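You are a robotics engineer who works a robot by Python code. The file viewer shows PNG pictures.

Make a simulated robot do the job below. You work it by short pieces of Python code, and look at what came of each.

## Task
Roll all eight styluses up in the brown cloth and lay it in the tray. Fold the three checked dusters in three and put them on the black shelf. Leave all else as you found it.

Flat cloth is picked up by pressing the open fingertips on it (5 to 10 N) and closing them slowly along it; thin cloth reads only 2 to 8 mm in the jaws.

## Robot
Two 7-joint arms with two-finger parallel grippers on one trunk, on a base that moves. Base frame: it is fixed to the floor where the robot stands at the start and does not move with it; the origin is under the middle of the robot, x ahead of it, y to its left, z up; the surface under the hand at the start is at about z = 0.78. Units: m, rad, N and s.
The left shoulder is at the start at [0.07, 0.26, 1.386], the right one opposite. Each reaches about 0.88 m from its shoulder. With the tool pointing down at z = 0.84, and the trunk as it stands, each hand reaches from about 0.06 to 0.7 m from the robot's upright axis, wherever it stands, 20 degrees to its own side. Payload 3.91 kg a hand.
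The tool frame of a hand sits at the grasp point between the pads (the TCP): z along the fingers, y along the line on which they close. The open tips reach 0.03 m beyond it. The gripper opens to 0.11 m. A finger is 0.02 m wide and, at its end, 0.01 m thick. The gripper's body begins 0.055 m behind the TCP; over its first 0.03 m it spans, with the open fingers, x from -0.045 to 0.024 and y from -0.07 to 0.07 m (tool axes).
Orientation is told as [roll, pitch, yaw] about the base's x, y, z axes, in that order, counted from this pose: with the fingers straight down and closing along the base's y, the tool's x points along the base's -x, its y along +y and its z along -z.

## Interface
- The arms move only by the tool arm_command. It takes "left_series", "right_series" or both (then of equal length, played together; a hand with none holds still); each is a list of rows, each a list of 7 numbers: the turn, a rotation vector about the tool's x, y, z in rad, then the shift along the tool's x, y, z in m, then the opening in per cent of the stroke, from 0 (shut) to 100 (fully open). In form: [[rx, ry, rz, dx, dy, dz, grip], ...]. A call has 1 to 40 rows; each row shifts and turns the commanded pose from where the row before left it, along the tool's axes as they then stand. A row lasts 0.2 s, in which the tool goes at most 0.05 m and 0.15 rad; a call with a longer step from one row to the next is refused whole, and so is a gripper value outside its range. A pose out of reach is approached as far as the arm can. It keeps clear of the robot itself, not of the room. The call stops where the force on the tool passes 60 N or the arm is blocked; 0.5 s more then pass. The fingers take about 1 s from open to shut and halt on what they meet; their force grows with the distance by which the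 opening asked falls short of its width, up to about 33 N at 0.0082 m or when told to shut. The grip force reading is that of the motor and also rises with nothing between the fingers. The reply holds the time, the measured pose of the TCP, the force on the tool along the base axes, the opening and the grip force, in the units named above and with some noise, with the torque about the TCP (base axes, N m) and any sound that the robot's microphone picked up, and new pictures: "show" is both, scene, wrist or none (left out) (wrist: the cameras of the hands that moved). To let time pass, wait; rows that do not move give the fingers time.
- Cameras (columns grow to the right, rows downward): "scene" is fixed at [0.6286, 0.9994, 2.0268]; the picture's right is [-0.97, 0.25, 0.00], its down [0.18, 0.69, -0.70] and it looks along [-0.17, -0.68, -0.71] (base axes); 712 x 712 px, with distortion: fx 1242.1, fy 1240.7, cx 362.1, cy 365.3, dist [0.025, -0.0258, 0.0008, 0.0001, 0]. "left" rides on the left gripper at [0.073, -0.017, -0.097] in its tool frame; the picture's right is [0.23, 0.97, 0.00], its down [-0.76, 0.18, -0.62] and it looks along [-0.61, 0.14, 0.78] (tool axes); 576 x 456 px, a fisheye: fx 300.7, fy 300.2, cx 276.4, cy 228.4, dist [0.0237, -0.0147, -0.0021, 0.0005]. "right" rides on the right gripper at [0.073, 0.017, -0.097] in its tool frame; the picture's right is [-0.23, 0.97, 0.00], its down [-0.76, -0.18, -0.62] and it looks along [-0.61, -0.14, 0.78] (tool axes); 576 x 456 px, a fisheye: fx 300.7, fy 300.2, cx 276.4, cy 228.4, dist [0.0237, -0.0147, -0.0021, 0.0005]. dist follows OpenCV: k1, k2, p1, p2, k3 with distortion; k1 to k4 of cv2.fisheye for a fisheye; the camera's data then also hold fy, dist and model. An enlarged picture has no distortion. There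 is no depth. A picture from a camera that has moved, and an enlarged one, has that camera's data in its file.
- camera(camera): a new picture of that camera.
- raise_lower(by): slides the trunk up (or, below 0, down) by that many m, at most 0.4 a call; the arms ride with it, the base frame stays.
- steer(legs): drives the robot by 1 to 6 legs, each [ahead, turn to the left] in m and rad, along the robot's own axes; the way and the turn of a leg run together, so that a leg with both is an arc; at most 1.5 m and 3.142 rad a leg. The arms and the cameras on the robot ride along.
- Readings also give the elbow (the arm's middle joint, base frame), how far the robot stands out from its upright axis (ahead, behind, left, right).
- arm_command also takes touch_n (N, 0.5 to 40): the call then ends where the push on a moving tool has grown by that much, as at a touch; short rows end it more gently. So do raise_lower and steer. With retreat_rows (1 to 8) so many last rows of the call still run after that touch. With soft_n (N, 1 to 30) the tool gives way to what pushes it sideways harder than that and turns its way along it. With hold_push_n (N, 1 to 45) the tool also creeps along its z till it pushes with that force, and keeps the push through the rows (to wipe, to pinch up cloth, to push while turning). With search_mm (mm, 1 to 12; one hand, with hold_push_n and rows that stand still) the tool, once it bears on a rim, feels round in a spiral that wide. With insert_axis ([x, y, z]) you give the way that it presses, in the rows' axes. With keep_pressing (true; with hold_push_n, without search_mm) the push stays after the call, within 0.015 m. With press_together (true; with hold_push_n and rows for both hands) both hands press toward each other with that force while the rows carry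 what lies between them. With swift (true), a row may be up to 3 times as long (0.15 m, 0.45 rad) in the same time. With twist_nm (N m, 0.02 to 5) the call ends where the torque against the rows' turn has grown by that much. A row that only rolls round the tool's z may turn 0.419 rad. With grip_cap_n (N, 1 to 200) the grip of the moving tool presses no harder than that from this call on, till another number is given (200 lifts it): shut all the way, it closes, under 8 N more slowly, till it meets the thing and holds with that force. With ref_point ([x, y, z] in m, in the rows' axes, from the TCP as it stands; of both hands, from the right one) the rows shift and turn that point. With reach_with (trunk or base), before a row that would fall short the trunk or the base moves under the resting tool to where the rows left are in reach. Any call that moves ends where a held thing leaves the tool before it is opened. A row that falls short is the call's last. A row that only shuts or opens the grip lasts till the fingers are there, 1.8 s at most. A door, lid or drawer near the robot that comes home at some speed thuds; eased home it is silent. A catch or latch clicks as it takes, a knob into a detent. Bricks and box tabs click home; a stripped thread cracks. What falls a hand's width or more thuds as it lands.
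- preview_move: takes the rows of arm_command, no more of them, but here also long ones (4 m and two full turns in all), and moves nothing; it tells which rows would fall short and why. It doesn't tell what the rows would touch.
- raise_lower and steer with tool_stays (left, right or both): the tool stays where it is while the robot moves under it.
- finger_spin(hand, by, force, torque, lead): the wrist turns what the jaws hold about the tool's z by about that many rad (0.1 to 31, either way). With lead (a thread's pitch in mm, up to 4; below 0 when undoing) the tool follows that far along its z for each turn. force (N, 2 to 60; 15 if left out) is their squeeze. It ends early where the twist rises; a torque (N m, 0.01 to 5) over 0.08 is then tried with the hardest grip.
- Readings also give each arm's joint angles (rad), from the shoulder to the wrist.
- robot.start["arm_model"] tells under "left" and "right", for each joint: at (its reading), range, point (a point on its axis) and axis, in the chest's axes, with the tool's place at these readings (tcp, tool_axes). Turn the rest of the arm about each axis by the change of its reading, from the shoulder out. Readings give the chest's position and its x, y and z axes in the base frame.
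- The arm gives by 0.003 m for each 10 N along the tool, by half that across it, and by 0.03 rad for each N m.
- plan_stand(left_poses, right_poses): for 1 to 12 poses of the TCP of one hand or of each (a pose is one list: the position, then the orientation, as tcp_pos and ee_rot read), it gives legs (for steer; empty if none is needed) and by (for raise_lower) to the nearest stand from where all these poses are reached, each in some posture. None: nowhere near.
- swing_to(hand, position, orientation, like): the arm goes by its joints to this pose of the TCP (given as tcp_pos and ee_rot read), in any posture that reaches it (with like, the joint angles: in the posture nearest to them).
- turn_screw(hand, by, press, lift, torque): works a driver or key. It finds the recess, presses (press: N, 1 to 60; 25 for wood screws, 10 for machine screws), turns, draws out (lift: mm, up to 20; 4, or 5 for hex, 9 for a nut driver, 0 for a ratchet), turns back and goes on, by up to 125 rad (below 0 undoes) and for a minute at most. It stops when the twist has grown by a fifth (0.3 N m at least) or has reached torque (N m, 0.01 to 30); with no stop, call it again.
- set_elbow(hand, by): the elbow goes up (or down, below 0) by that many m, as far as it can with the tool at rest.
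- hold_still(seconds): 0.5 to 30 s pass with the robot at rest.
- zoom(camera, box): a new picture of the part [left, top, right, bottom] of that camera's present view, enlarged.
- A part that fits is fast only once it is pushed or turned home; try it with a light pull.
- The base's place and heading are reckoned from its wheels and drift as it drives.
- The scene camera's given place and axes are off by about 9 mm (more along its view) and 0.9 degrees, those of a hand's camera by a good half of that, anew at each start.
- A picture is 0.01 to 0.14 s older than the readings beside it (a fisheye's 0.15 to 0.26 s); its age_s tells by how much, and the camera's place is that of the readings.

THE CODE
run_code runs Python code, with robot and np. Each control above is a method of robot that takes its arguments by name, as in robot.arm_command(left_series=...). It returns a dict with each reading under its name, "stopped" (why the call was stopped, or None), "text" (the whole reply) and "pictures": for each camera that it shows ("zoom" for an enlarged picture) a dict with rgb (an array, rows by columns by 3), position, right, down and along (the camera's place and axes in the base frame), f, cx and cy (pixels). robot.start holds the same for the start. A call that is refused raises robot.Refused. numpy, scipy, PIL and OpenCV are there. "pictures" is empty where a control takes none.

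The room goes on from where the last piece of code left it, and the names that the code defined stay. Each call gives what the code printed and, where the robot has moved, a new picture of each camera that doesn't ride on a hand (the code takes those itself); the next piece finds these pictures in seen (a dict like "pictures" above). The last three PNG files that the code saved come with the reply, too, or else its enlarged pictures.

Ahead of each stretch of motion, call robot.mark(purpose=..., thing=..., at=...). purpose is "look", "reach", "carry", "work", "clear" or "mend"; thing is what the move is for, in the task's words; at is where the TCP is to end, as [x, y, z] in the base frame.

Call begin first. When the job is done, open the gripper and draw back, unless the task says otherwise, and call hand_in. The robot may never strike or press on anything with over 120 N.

Request:
begin()

```text
The code runs in /workdir/runs/start0.
time_s: 0.0
left_tcp_pos: [0.6186, 0.1348, 1.0226]
left_ee_rot: [0.0, 0.0, 0.0]
left_contact_force: [0.0, 0.0, 0.0]
left_torque: [0.0, 0.0, 0.0]
left_grip_width: 0.11
left_grip_force: 0.2
left_joint angles: [0.686, -0.187, -0.033, 1.278, -0.304, -1.991, 0.424]
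left_elbow: [0.33, 0.189, 1.119]
right_tcp_pos: [0.5329, -0.3576, 1.0014]
right_ee_rot: [0.0, 0.002, -0.002]
right_contact_force: [0.0, 0.0, 0.0]
right_torque: [0.0, 0.0, 0.0]
right_grip_width: 0.11
right_grip_force: 0.1
right_joint angles: [1.471, 0.754, -1.845, 1.543, -1.229, -0.061, 2.361]
right_elbow: [0.364, -0.497, 1.349]
trunk travel left (down, up): [-0.896, 0.044]
robot x, y, heading: [-0.003, 0.0021, -0.004]
stands out: [0.67, 0.28, 0.33, 0.58]
chest position: [0.0003, -0.0002, 1.3864]
chest axes: [[1.0, 0.0, -0.0002], [0.0, 1.0, 0.0002], [0.0002, -0.0002, 1.0]]
at 0 s; pictures: scene
```

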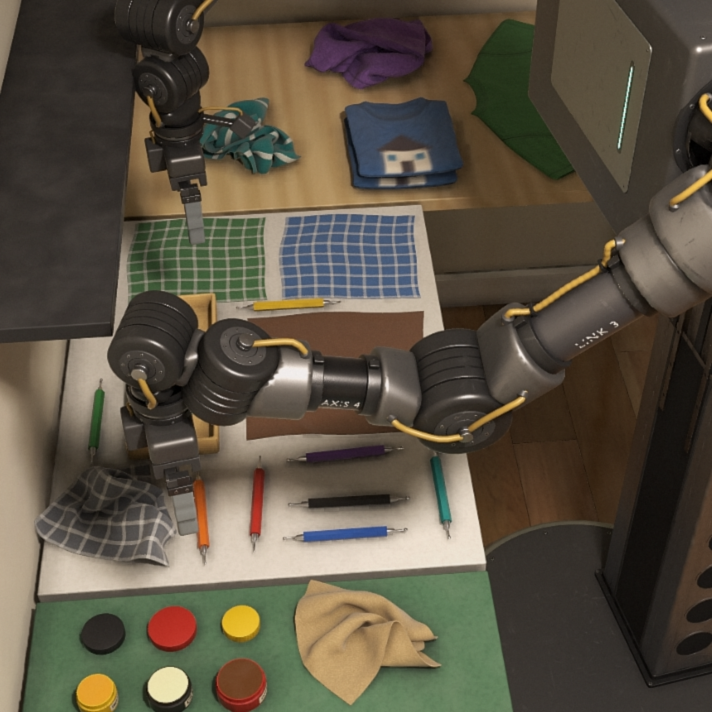

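```python
from PIL import Image
import cv2, json
print({k:v for k,v in robot.start.items() if k not in('pictures',)})
def save(p,name,scale=1):
    im=Image.fromarray(p['rgb'])
    if scale!=1: im=im.resize((int(im.width*scale),int(im.height*scale)),Image.LANCZOS)
    im.save(name)
S0=robot.camera(camera='scene')['pictures']['scene']
L0=robot.camera(camera='left')['pictures']['left']
R0=robot.camera(camera='right')['pictures']['right']
print({k:v for k,v in S0.items() if k!='rgb'})
print({k:v for k,v in L0.items() if k!='rgb'})
print({k:v for k,v in R0.items() if k!='rgb'})
save(S0,'s.png',2);save(L0,'l.png',2);save(R0,'r.png',2)
```

```text
{'stopped': None, 'text': 'time_s: 0.0\nleft_tcp_pos: [0.6186, 0.1348, 1.0226]\nleft_ee_rot: [0.0, 0.0, 0.0]\nleft_contact_force: [0.0, 0.0, 0.0]\nleft_torque: [0.0, 0.0, 0.0]\nleft_grip_width: 0.11\nleft_grip_force: 0.2\nleft_joint angles: [0.686, -0.187, -0.033, 1.278, -0.304, -1.991, 0.424]\nleft_elbow: [0.33, 0.189, 1.119]\nright_tcp_pos: [0.5329, -0.3576, 1.0014]\nright_ee_rot: [0.0, 0.002, -0.002]\nright_contact_force: [0.0, 0.0, 0.0]\nright_torque: [0.0, 0.0, 0.0]\nright_grip_width: 0.11\nright_grip_force: 0.1\nright_joint angles: [1.471, 0.754, -1.845, 1.543, -1.229, -0.061, 2.361]\nright_elbow: [0.364, -0.497, 1.349]\ntrunk travel left (down, up): [-0.896, 0.044]\nrobot x, y, heading: [-0.003, 0.0021, -0.004]\nstands out: [0.67, 0.28, 0.33, 0.58]\nchest position: [0.0003, -0.0002, 1.3864]\nchest axes: [[1.0, 0.0, -0.0002], [0.0, 1.0, 0.0002], [0.0002, -0.0002, 1.0]]', 'time_s': 0.0, 'left_tcp_pos': [0.6186, 0.1348, 1.0226], 'left_ee_rot': [0.0, 0.0, 0.0], 'left_contact_force': [0.0, 0.0, 0.0], 'left_torque': [0.0, 0.0, 0.0], 'left_grip_width': 0.11, 'left_grip_force': 0.2, 'left_joint angles': [0.686, -0.187, -0.033, 1.278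, -0.304, -1.991, 0.424], 'left_elbow': [0.33, 0.189, 1.119], 'right_tcp_pos': [0.5329, -0.3576, 1.0014], 'right_ee_rot': [0.0, 0.002, -0.002], 'right_contact_force': [0.0, 0.0, 0.0], 'right_torque': [0.0, 0.0, 0.0], 'right_grip_width': 0.11, 'right_grip_force': 0.1, 'right_joint angles': [1.471, 0.754, -1.845, 1.543, -1.229, -0.061, 2.361], 'right_elbow': [0.364, -0.497, 1.349], 'trunk travel left (down, up)': [-0.896, 0.044], 'robot x, y, heading': [-0.003, 0.0021, -0.004], 'stands out': [0.67, 0.28, 0.33, 0.58], 'chest position': [0.0003, -0.0002, 1.3864], 'chest axes': [[1.0, 0.0, -0.0002], [0.0, 1.0, 0.0002], [0.0002, -0.0002, 1.0]], 'arm_model': {'left': {'at': [0.68644, -0.18692, -0.03246, 1.27688, -0.30404, -1.99229, 0.42394], 'range': [[-1.15192, 2.96706], [-0.40143, 2.56563], [-2.56563, 2.56563], [0.03491, 2.51327], [-1.46608, 1.46608], [-2.00713, 2.00713], [-3.00197, 3.00197]], 'point': [[0.0697, 0.188, 0.0001], [0.0697, 0.2604, 0.0], [0.1404, 0.2393, -0.0862], [0.3293, 0.189, -0.2677], [0.5536, 0.1642, -0.2053], [0.6181, 0.1352, -0.1736], [0.6181, 0.1352, -0.2286]], 'axis': [[0.0, -1.0, 0.0002], [0.7734, 0.0001, 0.6339], [-0.6229, 0.1859, 0.7599], [-0.1428, -0.9821, 0.1232], [-0.3734, 0.1687, 0.9122], [-0.4107, -0.9118, 0.0005], [-0.0004, 0.0008, 1.0]], 'slides': [False, False, False, False, False, False, False], 'tcp': [0.6181, 0.1351, -0.3636], 'tool_axes': [[-1.0, -0.0007, -0.0004], [-0.0007, 1.0, -0.0008], [0.0004, -0.0008, -1.0]]}, 'right': {'at': [1.47219, 0.75346, -1.84464, 1.5427, -1.22941, -0.06126, 2.36073], 'range': [[-1.15192, 2.96706], [-0.40143, 2.56563], [-2.56563, 2.56563], [0.03491, 2.51327], [-1.46608, 1.46608], [-2.00713, 2.00713], [-3.00197, 3.00197]], 'point': [[0.0697, -0.1876, 0.0001], [0.0697, -0.2599, 0.0001], [0.1521, -0.3376, -0.008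], [0.3639, -0.497, -0.0373], [0.5364, -0.3605, -0.1172], [0.5329, -0.3572, -0.1946], [0.5328, -0.3572, -0.2496]], 'axis': [[0.0, -1.0, 0.0002], [-0.0983, -0.0002, -0.9952], [0.7258, -0.6842, -0.0716], [0.2788, 0.1974, 0.9398], [0.7078, -0.7036, -0.0621], [0.7049, 0.7093, -0.0019], [-0.0019, -0.0007, -1.0]], 'slides': [False, False, False, False, False, False, False], 'tcp': [0.5326, -0.3573, -0.3846], 'tool_axes': [[-1.0, 0.0015, 0.0019], [0.0015, 1.0, -0.0007], [-0.0019, -0.0007, -1.0]]}}}
{'position': array([0.6286, 0.9994, 2.0268]), 'right': array([-0.9687,  0.2483,  0.    ]), 'down': array([ 0.1762,  0.6873, -0.7047]), 'along': array([-0.175 , -0.6826, -0.7095]), 'f': 1242.1, 'cx': 362.1, 'cy': 365.3, 'fy': 1240.7, 'dist': array([ 0.025 , -0.0258,  0.0008,  0.0001,  0.    ]), 'model': 'radial', 'age_s': 0.016}
{'position': array([0.5456, 0.1174, 1.12  ]), 'right': array([-0.2277,  0.9737, -0.001 ]), 'down': array([0.7615, 0.1788, 0.623 ]), 'along': array([ 0.6068,  0.1411, -0.7822]), 'f': 300.7, 'cx': 276.4, 'cy': 228.4, 'fy': 300.2, 'dist': array([ 0.0237, -0.0147, -0.0021,  0.0005]), 'model': 'fisheye', 'age_s': 0.234}
{'position': array([ 0.4601, -0.3415,  1.0986]), 'right': array([ 0.2289,  0.9734, -0.0016]), 'down': array([ 0.7628, -0.1783,  0.6215]), 'along': array([ 0.6048, -0.1436, -0.7834]), 'f': 300.7, 'cx': 276.4, 'cy': 228.4, 'fy': 300.2, 'dist': array([ 0.0237, -0.0147, -0.0021,  0.0005]), 'model': 'fisheye', 'age_s': 0.23}
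at 0 s; pictures: s.png, l.png, r.png
```

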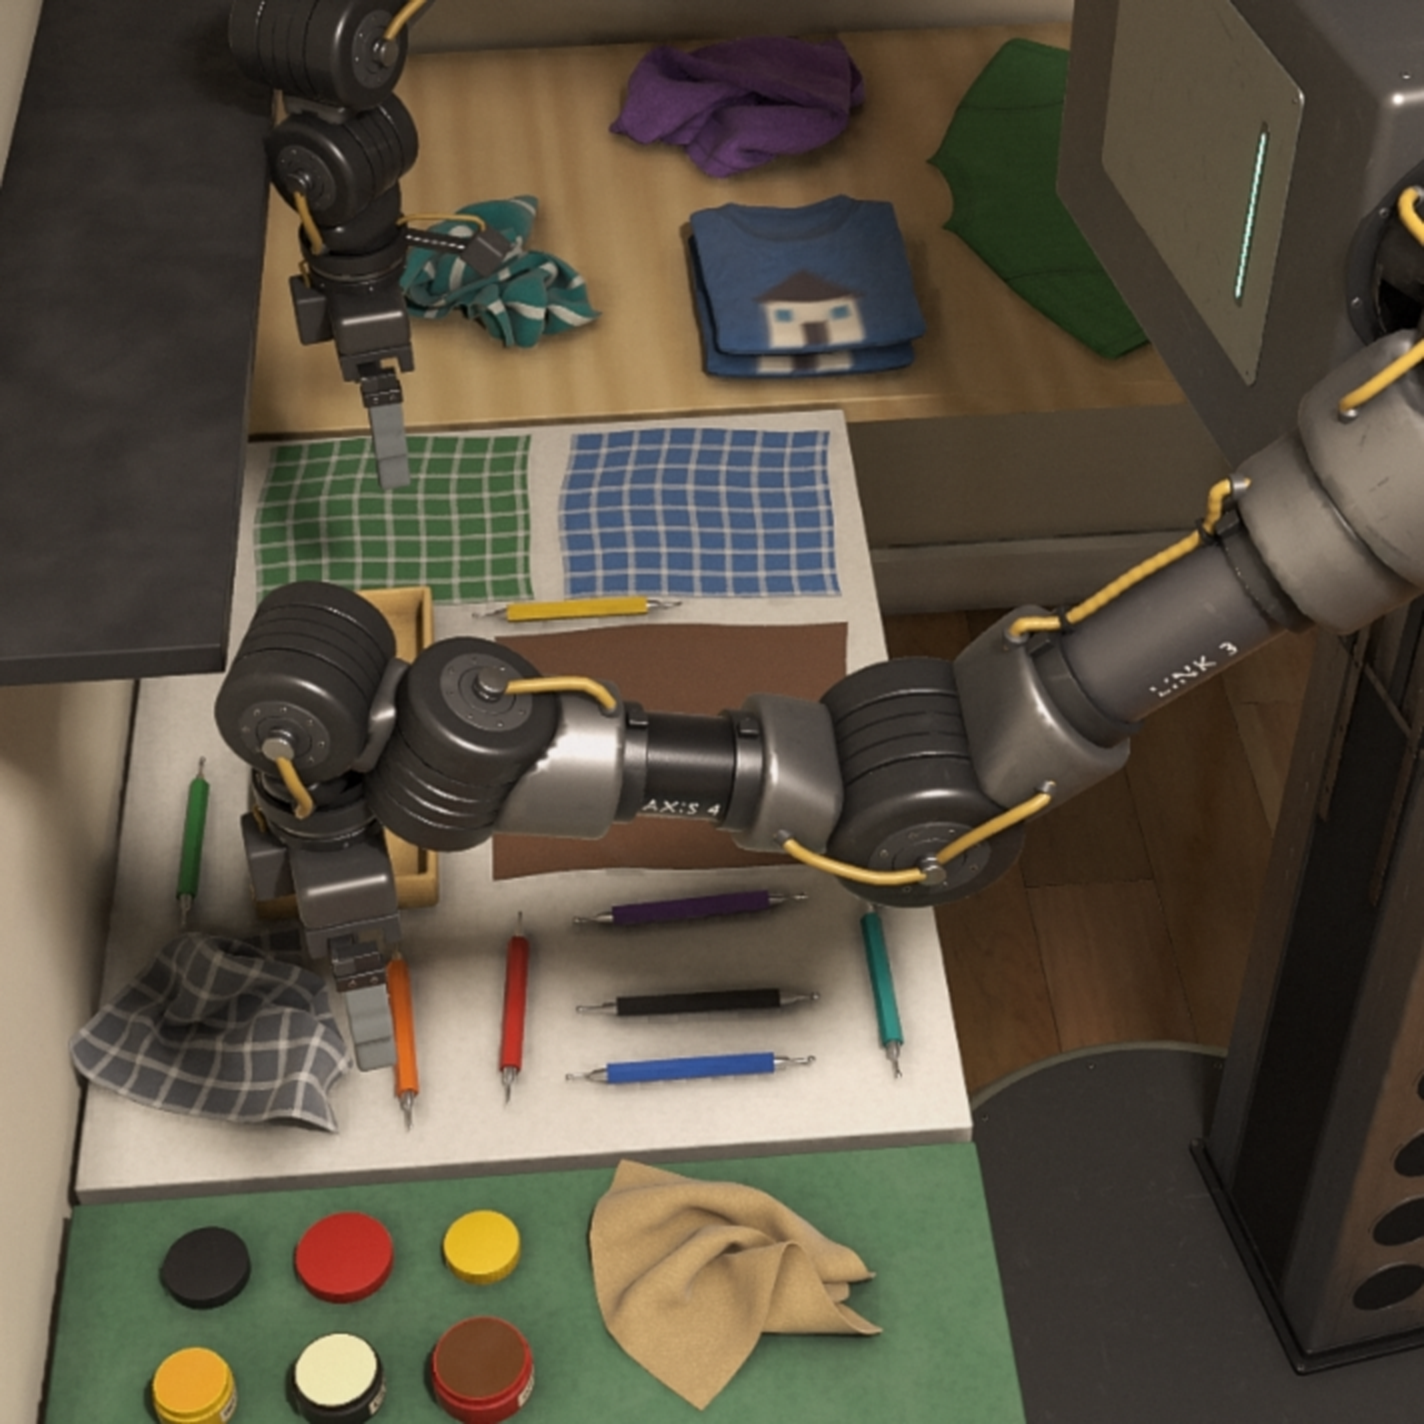

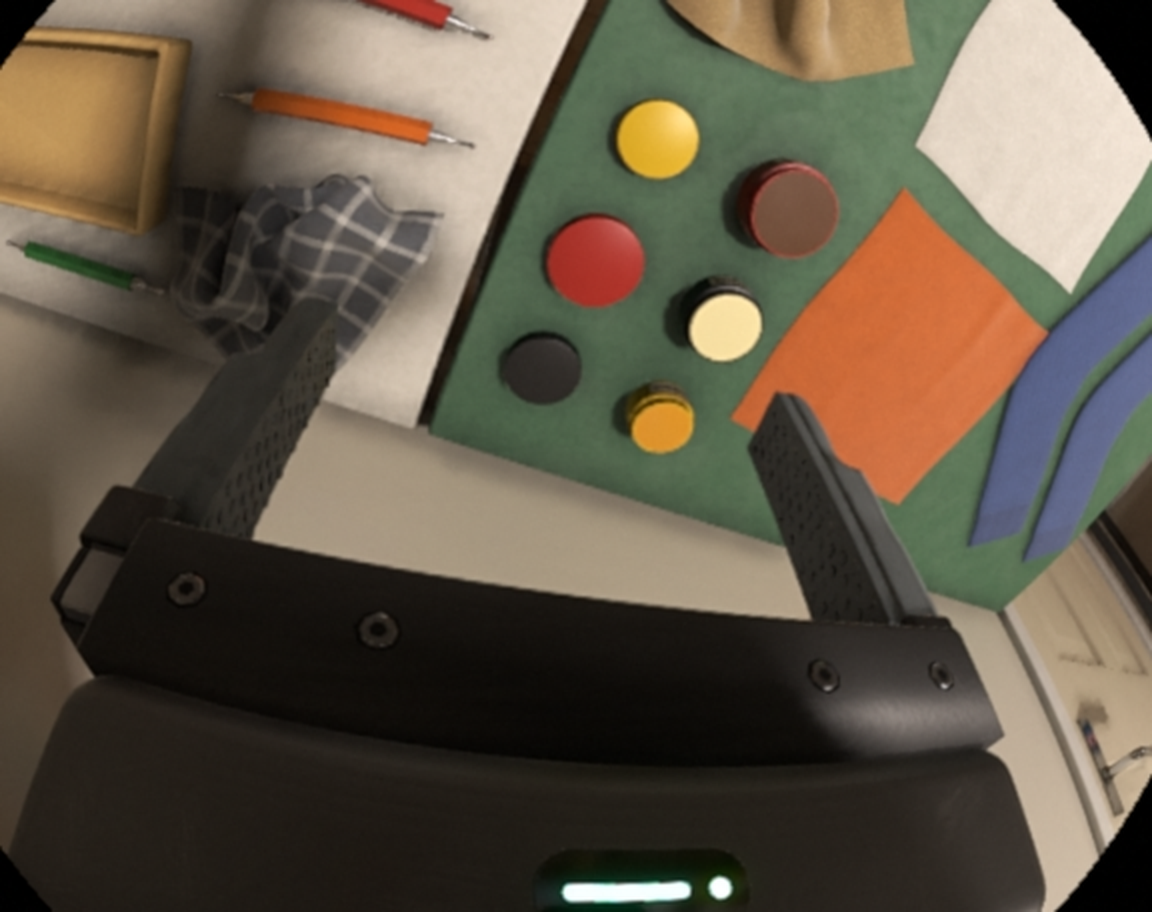

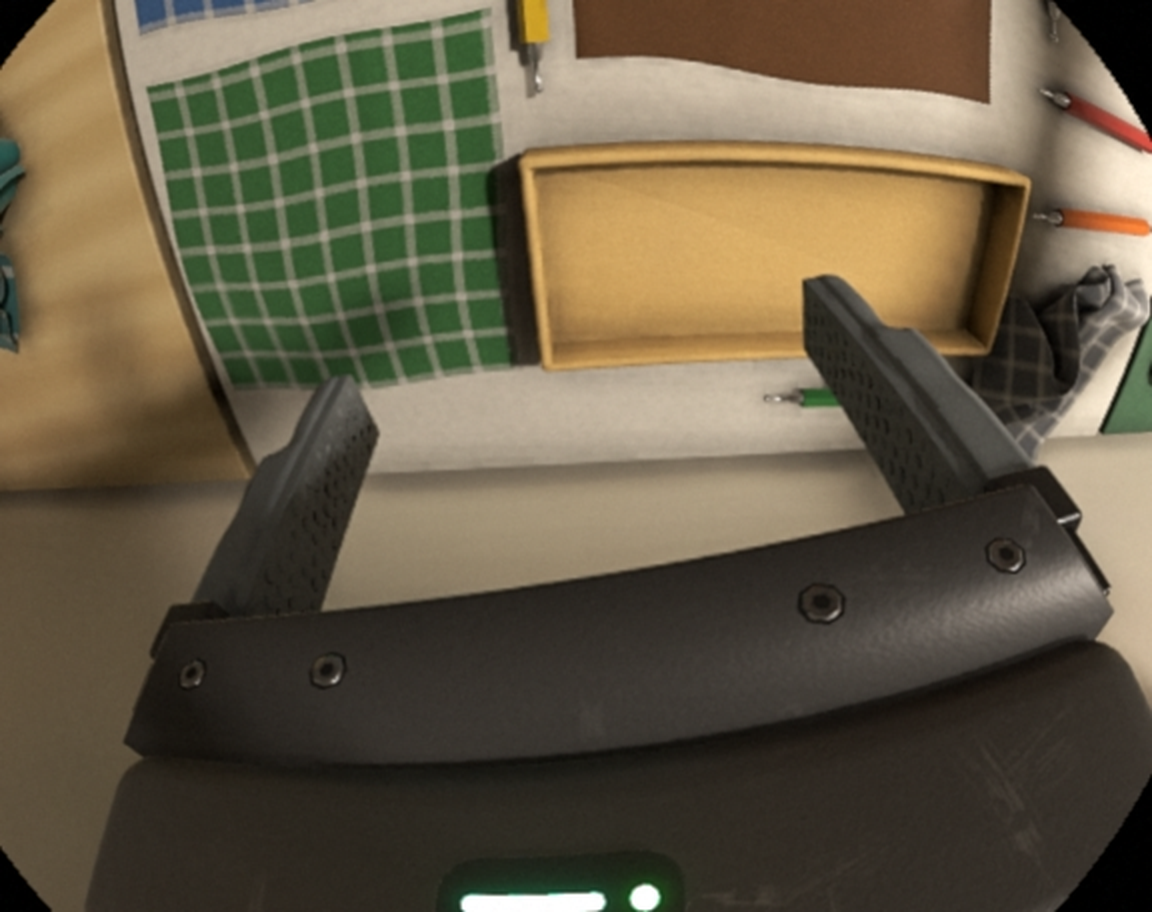

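```python
from scipy.spatial.transform import Rotation as Rot
from PIL import ImageDraw
def proj(p,P):
    P=np.asarray(P,float); sh=P.shape[:-1]; P=P.reshape(-1,3)-np.asarray(p['position'])
    X=P@np.asarray(p['right']);Y=P@np.asarray(p['down']);Z=P@np.asarray(p['along'])
    fx=p['f'];fy=p.get('fy',fx); d=p.get('dist',None); m=p.get('model',None)
    if m=='fisheye':
        r=np.hypot(X,Y); th=np.arctan2(r,Z)
        td=th*(1+d[0]*th**2+d[1]*th**4+d[2]*th**6+d[3]*th**8)
        s=td/np.maximum(r,1e-9); x=X*s;y=Y*s
        bad=th>1.35
        x[bad]=1e3
    else:
        x=X/Z;y=Y/Z
        if d is not None:
            r2=x*x+y*y; k=1+d[0]*r2+d[1]*r2**2+d[4]*r2**3
            x,y=x*k+2*d[2]*x*y+d[3]*(r2+2*x*x), y*k+d[2]*(r2+2*y*y)+2*d[3]*x*y
    return np.stack([fx*x+p['cx'],fy*y+p['cy']],-1).reshape(sh+(2,))
def ray(p,u,v):
    fx=p['f'];fy=p.get('fy',fx); d=p.get('dist',None); m=p.get('model',None)
    x=(u-p['cx'])/fx;y=(v-p['cy'])/fy
    if m=='fisheye':
        td=np.hypot(x,y); th=td
        for i in range(20): th=td/(1+d[0]*th**2+d[1]*th**4+d[2]*th**6+d[3]*th**8)
        s=np.sin(th)/max(td,1e-9); c=np.array([x*s,y*s,np.cos(th)])
    else:
        if d is not None:
            K=np.array([[fx,0,p['cx']],[0,fy,p['cy']],[0,0,1.]])
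            x,y=cv2.undistortPoints(np.array([[[u,v]]],float),K,np.asarray(d,float))[0,0]
        c=np.array([x,y,1.])
    r=c[0]*np.asarray(p['right'])+c[1]*np.asarray(p['down'])+c[2]*np.asarray(p['along'])
    return r/np.linalg.norm(r)
def hit(p,u,v,z=0.78):
    r=ray(p,u,v);o=np.asarray(p['position']);return o+r*(z-o[2])/r[2]
def ortho(p,name=None,z=0.78,xr=(0.15,0.85),yr=(-0.62,0.25),res=0.0007,grid=0.05,pts=None):
    # picture: up = +x, left = +y
    xs=np.arange(xr[1],xr[0],-res);ys=np.arange(yr[1],yr[0],-res)
    Y,X=np.meshgrid(ys,xs)
    uv=proj(p,np.stack([X,Y,np.full_like(X,z)],-1)).astype(np.float32)
    im=cv2.remap(np.ascontiguousarray(p['rgb']),uv[...,0],uv[...,1],cv2.INTER_CUBIC)
    raw=im.copy()
    if name:
        I=Image.fromarray(im);D=ImageDraw.Draw(I,'RGBA')
        if grid:
            for x in np.arange(np.ceil(xr[0]/grid)*grid,xr[1],grid):
                r=(xr[1]-x)/res; D.line([(0,r),(I.width,r)],fill=(0,255,255,70)); D.text((2,r-10),'%.2f'%x,fill=(255,255,0,255))
            for y in np.arange(np.ceil(yr[0]/grid)*grid,yr[1],grid):
                c=(yr[1]-y)/res; D.line([(c,0),(c,I.height)],fill=(0,255,255,70)); D.text((c+2,2),'%.2f'%y,fill=(255,255,0,255))
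        if pts is not None:
            for q in pts:
                c=(yr[1]-q[1])/res;r=(xr[1]-q[0])/res; D.ellipse([c-3,r-3,c+3,r+3],fill=(255,0,255,255))
        I.save(name)
    return raw
ortho(S0,'os.png');ortho(L0,'ol.png');ortho(R0,'or.png');
```

```text
at 0 s; pictures: os.png, ol.png, or.png
```

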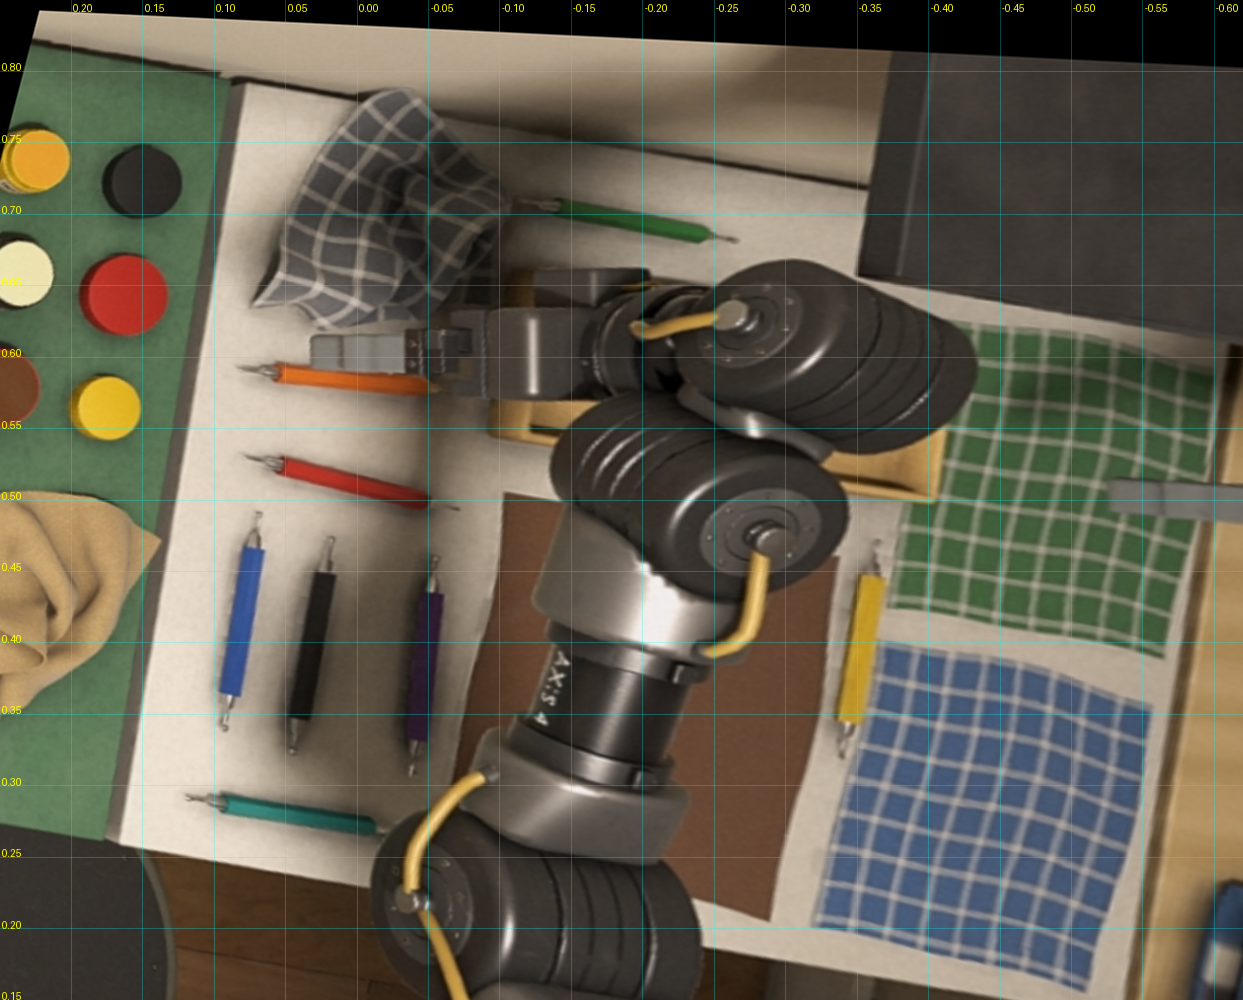

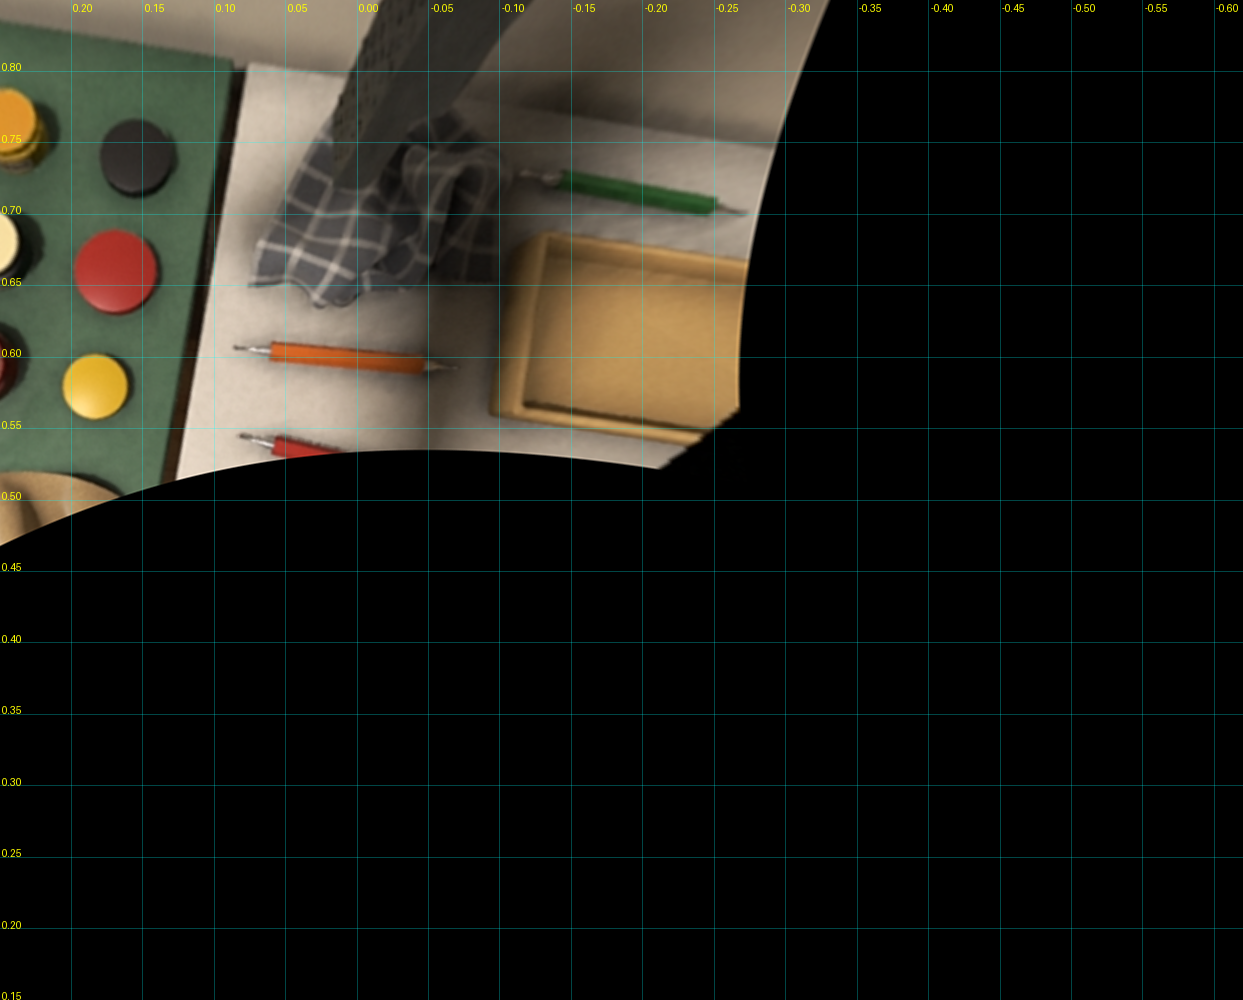

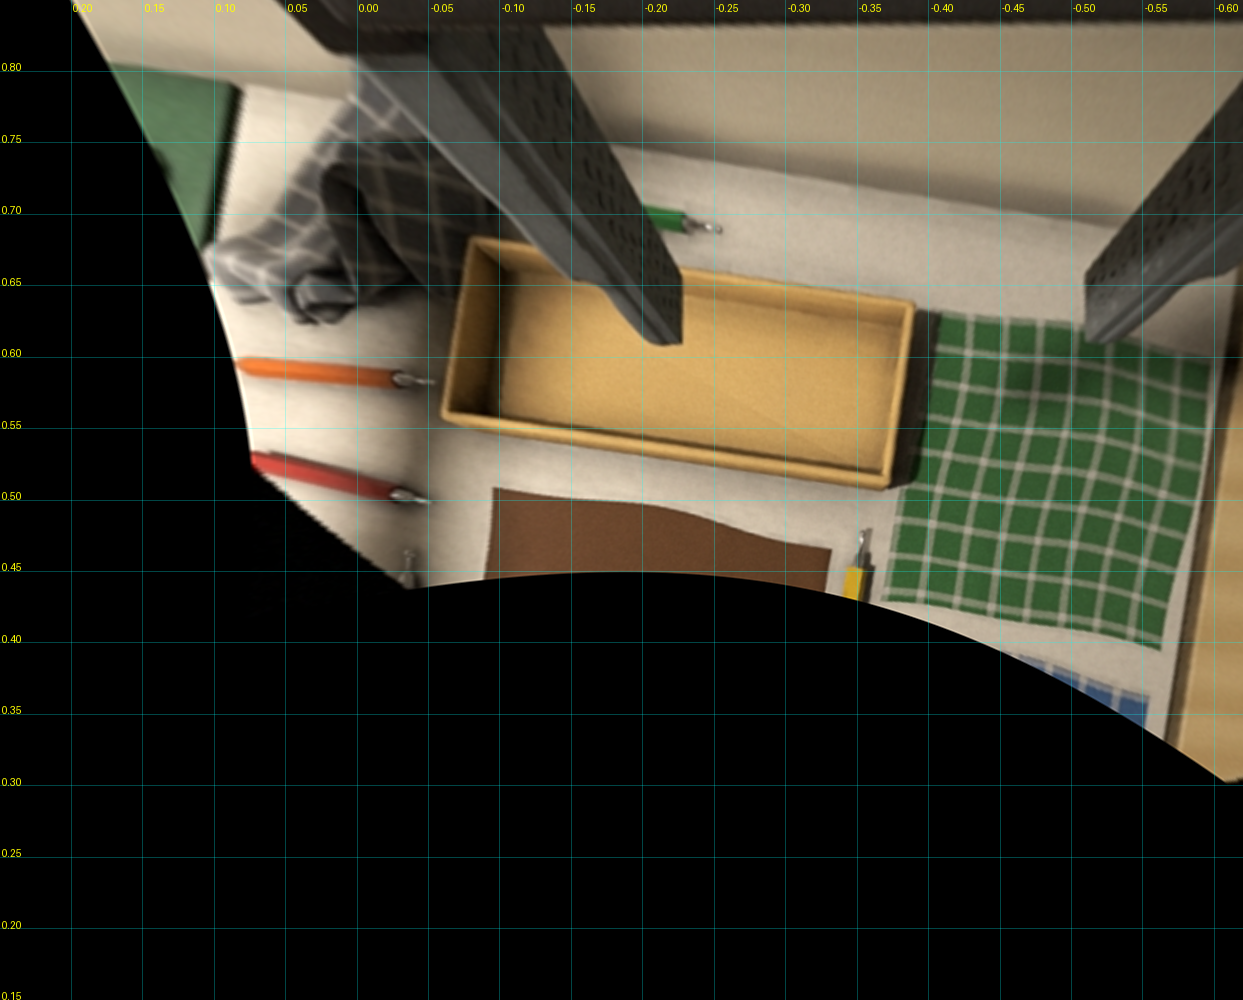

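```python
Z1=robot.zoom(camera='scene',box=[20,410,240,630])['pictures']['zoom']
Z2=robot.zoom(camera='scene',box=[230,400,480,650])['pictures']['zoom']
Z3=robot.zoom(camera='scene',box=[0,0,356,356])['pictures']['zoom']
print({k:v for k,v in Z1.items() if k!='rgb'},Z1['rgb'].shape)
```

```text
{'position': array([0.6286, 0.9994, 2.0268]), 'right': array([-0.9687,  0.2483,  0.    ]), 'down': array([ 0.1762,  0.6873, -0.7047]), 'along': array([-0.175 , -0.6826, -0.7095]), 'f': 4021.5, 'cx': 1106.1, 'cy': -144.5, 'age_s': 0.016} (712, 712, 3)
at 0 s; pictures: 005_zoom.png, 006_zoom.png, 007_zoom.png
```

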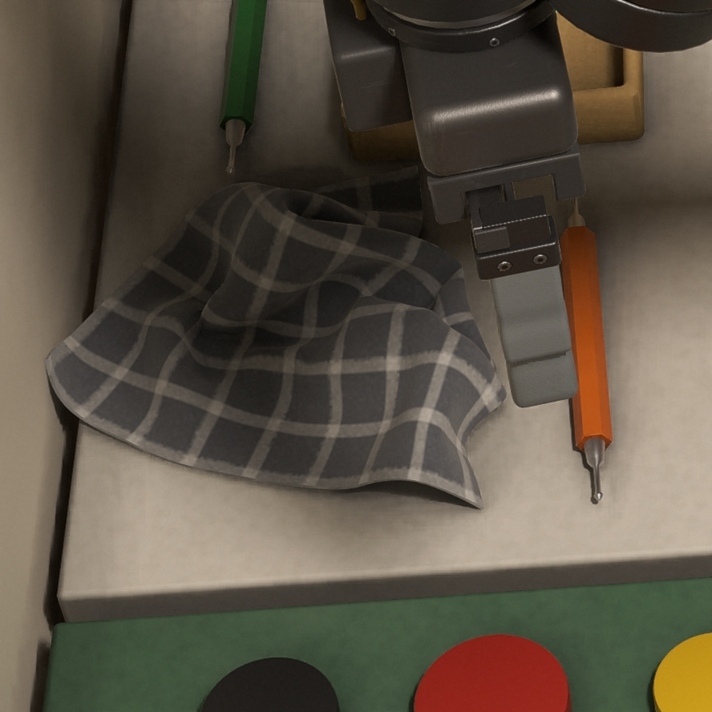

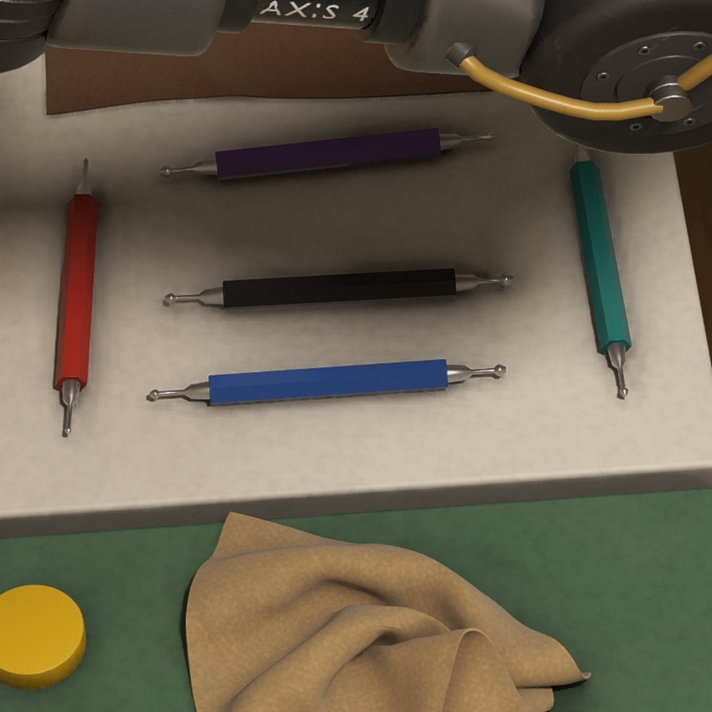

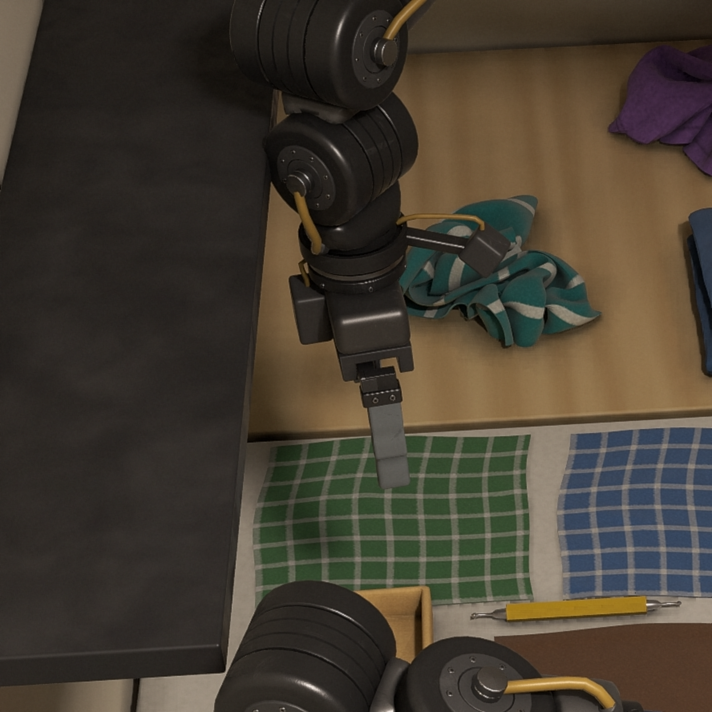

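```python
np.set_printoptions(precision=4,suppress=True,linewidth=160)
for nm,(u,v) in dict(farL=(77/2,1191/2),nearL=(972/2,1128/2),nearR=(843/2,409/2),far2=(138/2,680/2),r2=(250/2,442/2)).items():
    print(nm,hit(S0,u,v))
A=hit(S0,77/2,1191/2);B=hit(S0,138/2,680/2)
d=(B-A)/np.linalg.norm(B-A);n=np.array([-d[1],d[0],0]);print(d,n,np.degrees(np.arctan2(n[1],n[0])))
for off in (0,0.005,0.01):
  for (u,v) in [(45/2,0),(1/2,190/2)]:
    r=ray(S0,u,v);o=S0['position'];t=((A-o)@n+off)/(r@n);print(off,o+t*r)
for z in (1.05,1.1,1.15,1.2):
    print(z,hit(S0,222/2,646/2,z),hit(S0,272/2,100/2,z),hit(S0,0,660/2,z),hit(S0,45/2,0,z))
```

```text
farL [0.7909 0.079  0.78  ]
nearL [0.2596 0.1685 0.78  ]
nearR [ 0.1362 -0.533   0.78  ]
far2 [ 0.7178 -0.3551  0.78  ]
r2 [ 0.6073 -0.6095  0.78  ]
[-0.1662 -0.9861  0.    ] [ 0.9861 -0.1662  0.    ] -9.565950647593345
0 [ 0.6886 -0.5284  1.2205]
0 [ 0.7266 -0.3028  1.2256]
0.005 [ 0.6895 -0.5528  1.2076]
0.005 [ 0.7281 -0.3236  1.2128]
0.01 [ 0.6905 -0.5772  1.1947]
0.01 [ 0.7297 -0.3444  1.2   ]
1.05 [ 0.6495 -0.0782  1.05  ] [ 0.5482 -0.6611  1.05  ] [ 0.7729 -0.0978  1.05  ] [ 0.7012 -0.8515  1.05  ]
1.1 [ 0.6484 -0.023   1.1   ] [ 0.5523 -0.5761  1.1   ] [ 0.7655 -0.0416  1.1   ] [ 0.6975 -0.7567  1.1   ]
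1.15 [0.6473 0.0321 1.15  ] [ 0.5564 -0.4911  1.15  ] [0.7582 0.0145 1.15  ] [ 0.6938 -0.662   1.15  ]
1.2 [0.6463 0.0873 1.2   ] [ 0.5605 -0.4061  1.2   ] [0.7508 0.0707 1.2   ] [ 0.6901 -0.5673  1.2   ]
at 0 s; pictures: none, as the robot has not moved
```

```python
def hitwall(p,u,v,off=0.005):
    r=ray(p,u,v);o=p['position'];t=((A-o)@n+off)/(r@n);return o+t*r
for (u,v) in [(5,420),(30,440),(55,370),(570,300),(570,350),(560,380),(300,280)]:
    print('R',u,v,ray(R0,u,v),hitwall(R0,u,v))
for (u,v) in [(5,400),(30,350),(5,300),(5,200)]:
    print('L',u,v,ray(L0,u,v),hitwall(L0,u,v))
Z1=robot.zoom(camera='scene',box=[0,270,180,450])['pictures']['zoom']
Z2=robot.zoom(camera='scene',box=[0,0,180,180])['pictures']['zoom']
im=(255*(R0['rgb']/255.)**0.6).astype(np.uint8);Image.fromarray(im).resize((1152,912)).save('r.png')
Image.fromarray((255*(Z1['rgb']/255.)**0.6).astype(np.uint8)).save('z1.png')
Image.fromarray((255*(Z2['rgb']/255.)**0.6).astype(np.uint8)).save('z2.png')
```

```text
R 5 420 [ 0.5001 -0.8653 -0.034 ] [ 0.6653 -0.6966  1.0847]
R 30 440 [ 0.5726 -0.8197 -0.0151] [ 0.6736 -0.6471  1.093 ]
R 55 370 [ 0.5582 -0.791  -0.2505] [ 0.674  -0.6447  1.0026]
R 570 300 [ 0.6669  0.6811 -0.3022] [ 0.7802 -0.0146  0.9535]
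R 570 350 [ 0.7377  0.6495 -0.184 ] [ 0.7713 -0.0675  1.021 ]
R 560 380 [ 0.7849  0.6068 -0.1253] [ 0.7648 -0.1059  1.05  ]
R 300 280 [ 0.7421 -0.0956 -0.6635] [ 0.7195 -0.3749  0.8667]
L 5 400 [ 0.8194 -0.5662 -0.089 ] [ 0.7757 -0.0416  1.095 ]
L 30 350 [ 0.8006 -0.5378 -0.2644] [ 0.7763 -0.0376  1.0438]
L 5 300 [ 0.6962 -0.6309 -0.3424] [ 0.7684 -0.0845  1.0104]
L 5 200 [ 0.4925 -0.6853 -0.5365] [ 0.7537 -0.1721  0.8934]
at 0 s; pictures: r.png, z1.png, z2.png
```

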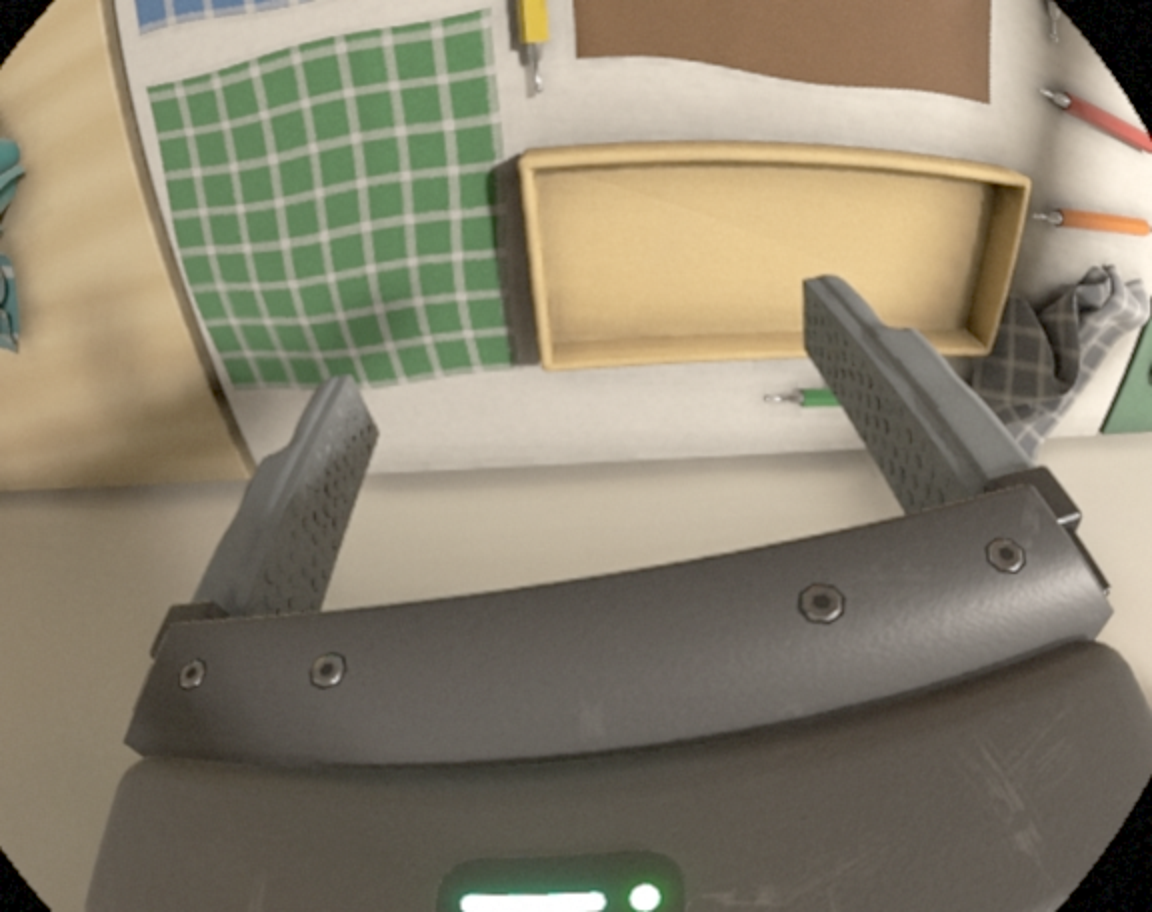

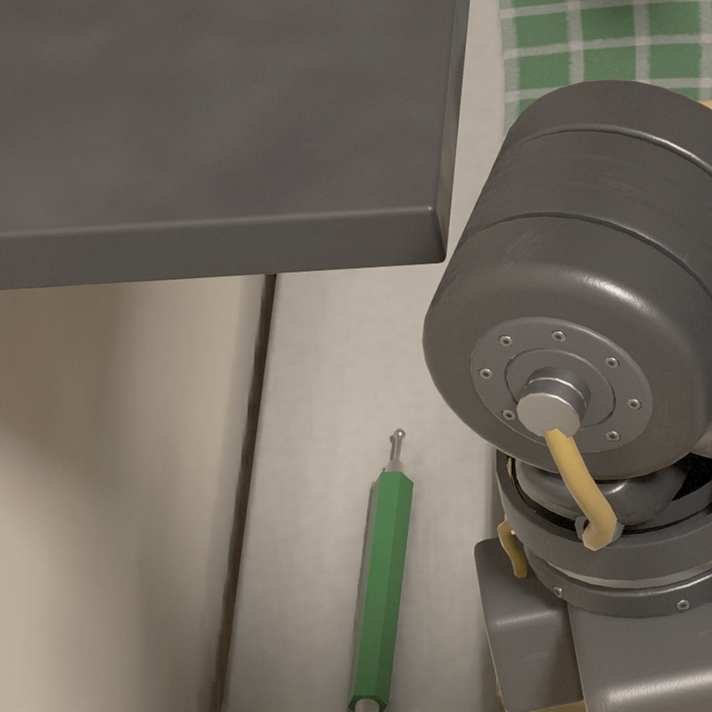

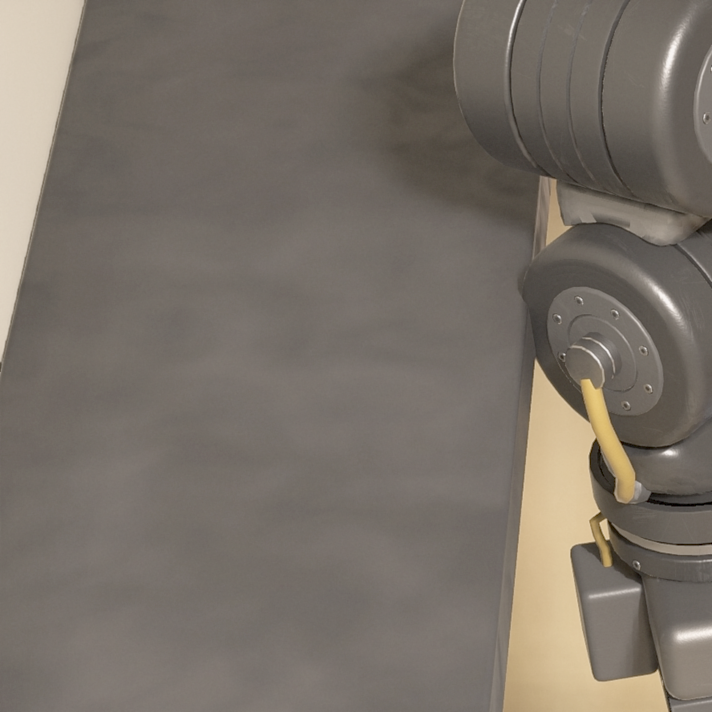

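```python
def rotm(rpy):
    return Rot.from_euler('xyz',rpy).as_matrix()@np.diag([-1.,1,-1])
def state():
    r=robot.camera(camera='scene'); return r
st=state()
print(st.keys())
def mark_on(p,pts,name,gamma=0.7,scale=1):
    I=Image.fromarray((255*(p['rgb']/255.)**gamma).astype(np.uint8))
    if scale!=1: I=I.resize((int(I.width*scale),int(I.height*scale)),Image.BICUBIC)
    D=ImageDraw.Draw(I)
    for q in pts:
        u,v=(proj(p,np.array(q))+0.5)*scale-0.5; D.ellipse([u-2,v-2,u+2,v+2],fill=(255,0,255))
    I.save(name)
def tips(pos,rpy,w):
    R=rotm(rpy);return [np.array(pos)+R@np.array([sx*0.01,sy*(w/2+t),0.03]) for sx in(-1,1) for sy in(-1,1) for t in (0,0.01)]
TL=tips(robot.start['left_tcp_pos'],robot.start['left_ee_rot'],0.11);TR=tips(robot.start['right_tcp_pos'],robot.start['right_ee_rot'],0.11)
ZL=robot.zoom(camera='scene',box=[120,430,240,550])['pictures']['zoom'];mark_on(ZL,TL,'z1.png')
ZR=robot.zoom(camera='scene',box=[135,150,255,270])['pictures']['zoom'];mark_on(ZR,TR,'z2.png')
mark_on(L0,TL,'l.png',scale=2);mark_on(R0,TR,'r.png',scale=2)
a=Image.open('l.png');b=Image.open('r.png');c=Image.new('RGB',(1152,1000));c.paste(a.crop((0,200,1152,700)),(0,0));c.paste(b.crop((0,200,1152,700)),(0,500));c.save('lr.png')
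import os;os.remove('l.png');os.remove('r.png')
print(proj(ZL,np.array(TL)),proj(ZR,np.array(TR)))
```

```text
dict_keys(['stopped', 'text', 'taken', 'pictures'])
[[199.0634 139.8084]
 [191.8538 100.1664]
 [283.4186 603.6372]
 [291.5782 648.5028]
 [306.8657 119.4332]
 [299.1381  79.9937]
 [397.2673 580.8174]
 [406.0103 625.4391]] [[206.1242 246.4328]
 [200.1505 221.2876]
 [275.0935 536.7466]
 [281.6757 564.453 ]
 [290.8803 233.4854]
 [284.5854 208.441 ]
 [363.5511 522.6081]
 [370.4859 550.1981]]
at 0 s; pictures: z1.png, z2.png, lr.png
```

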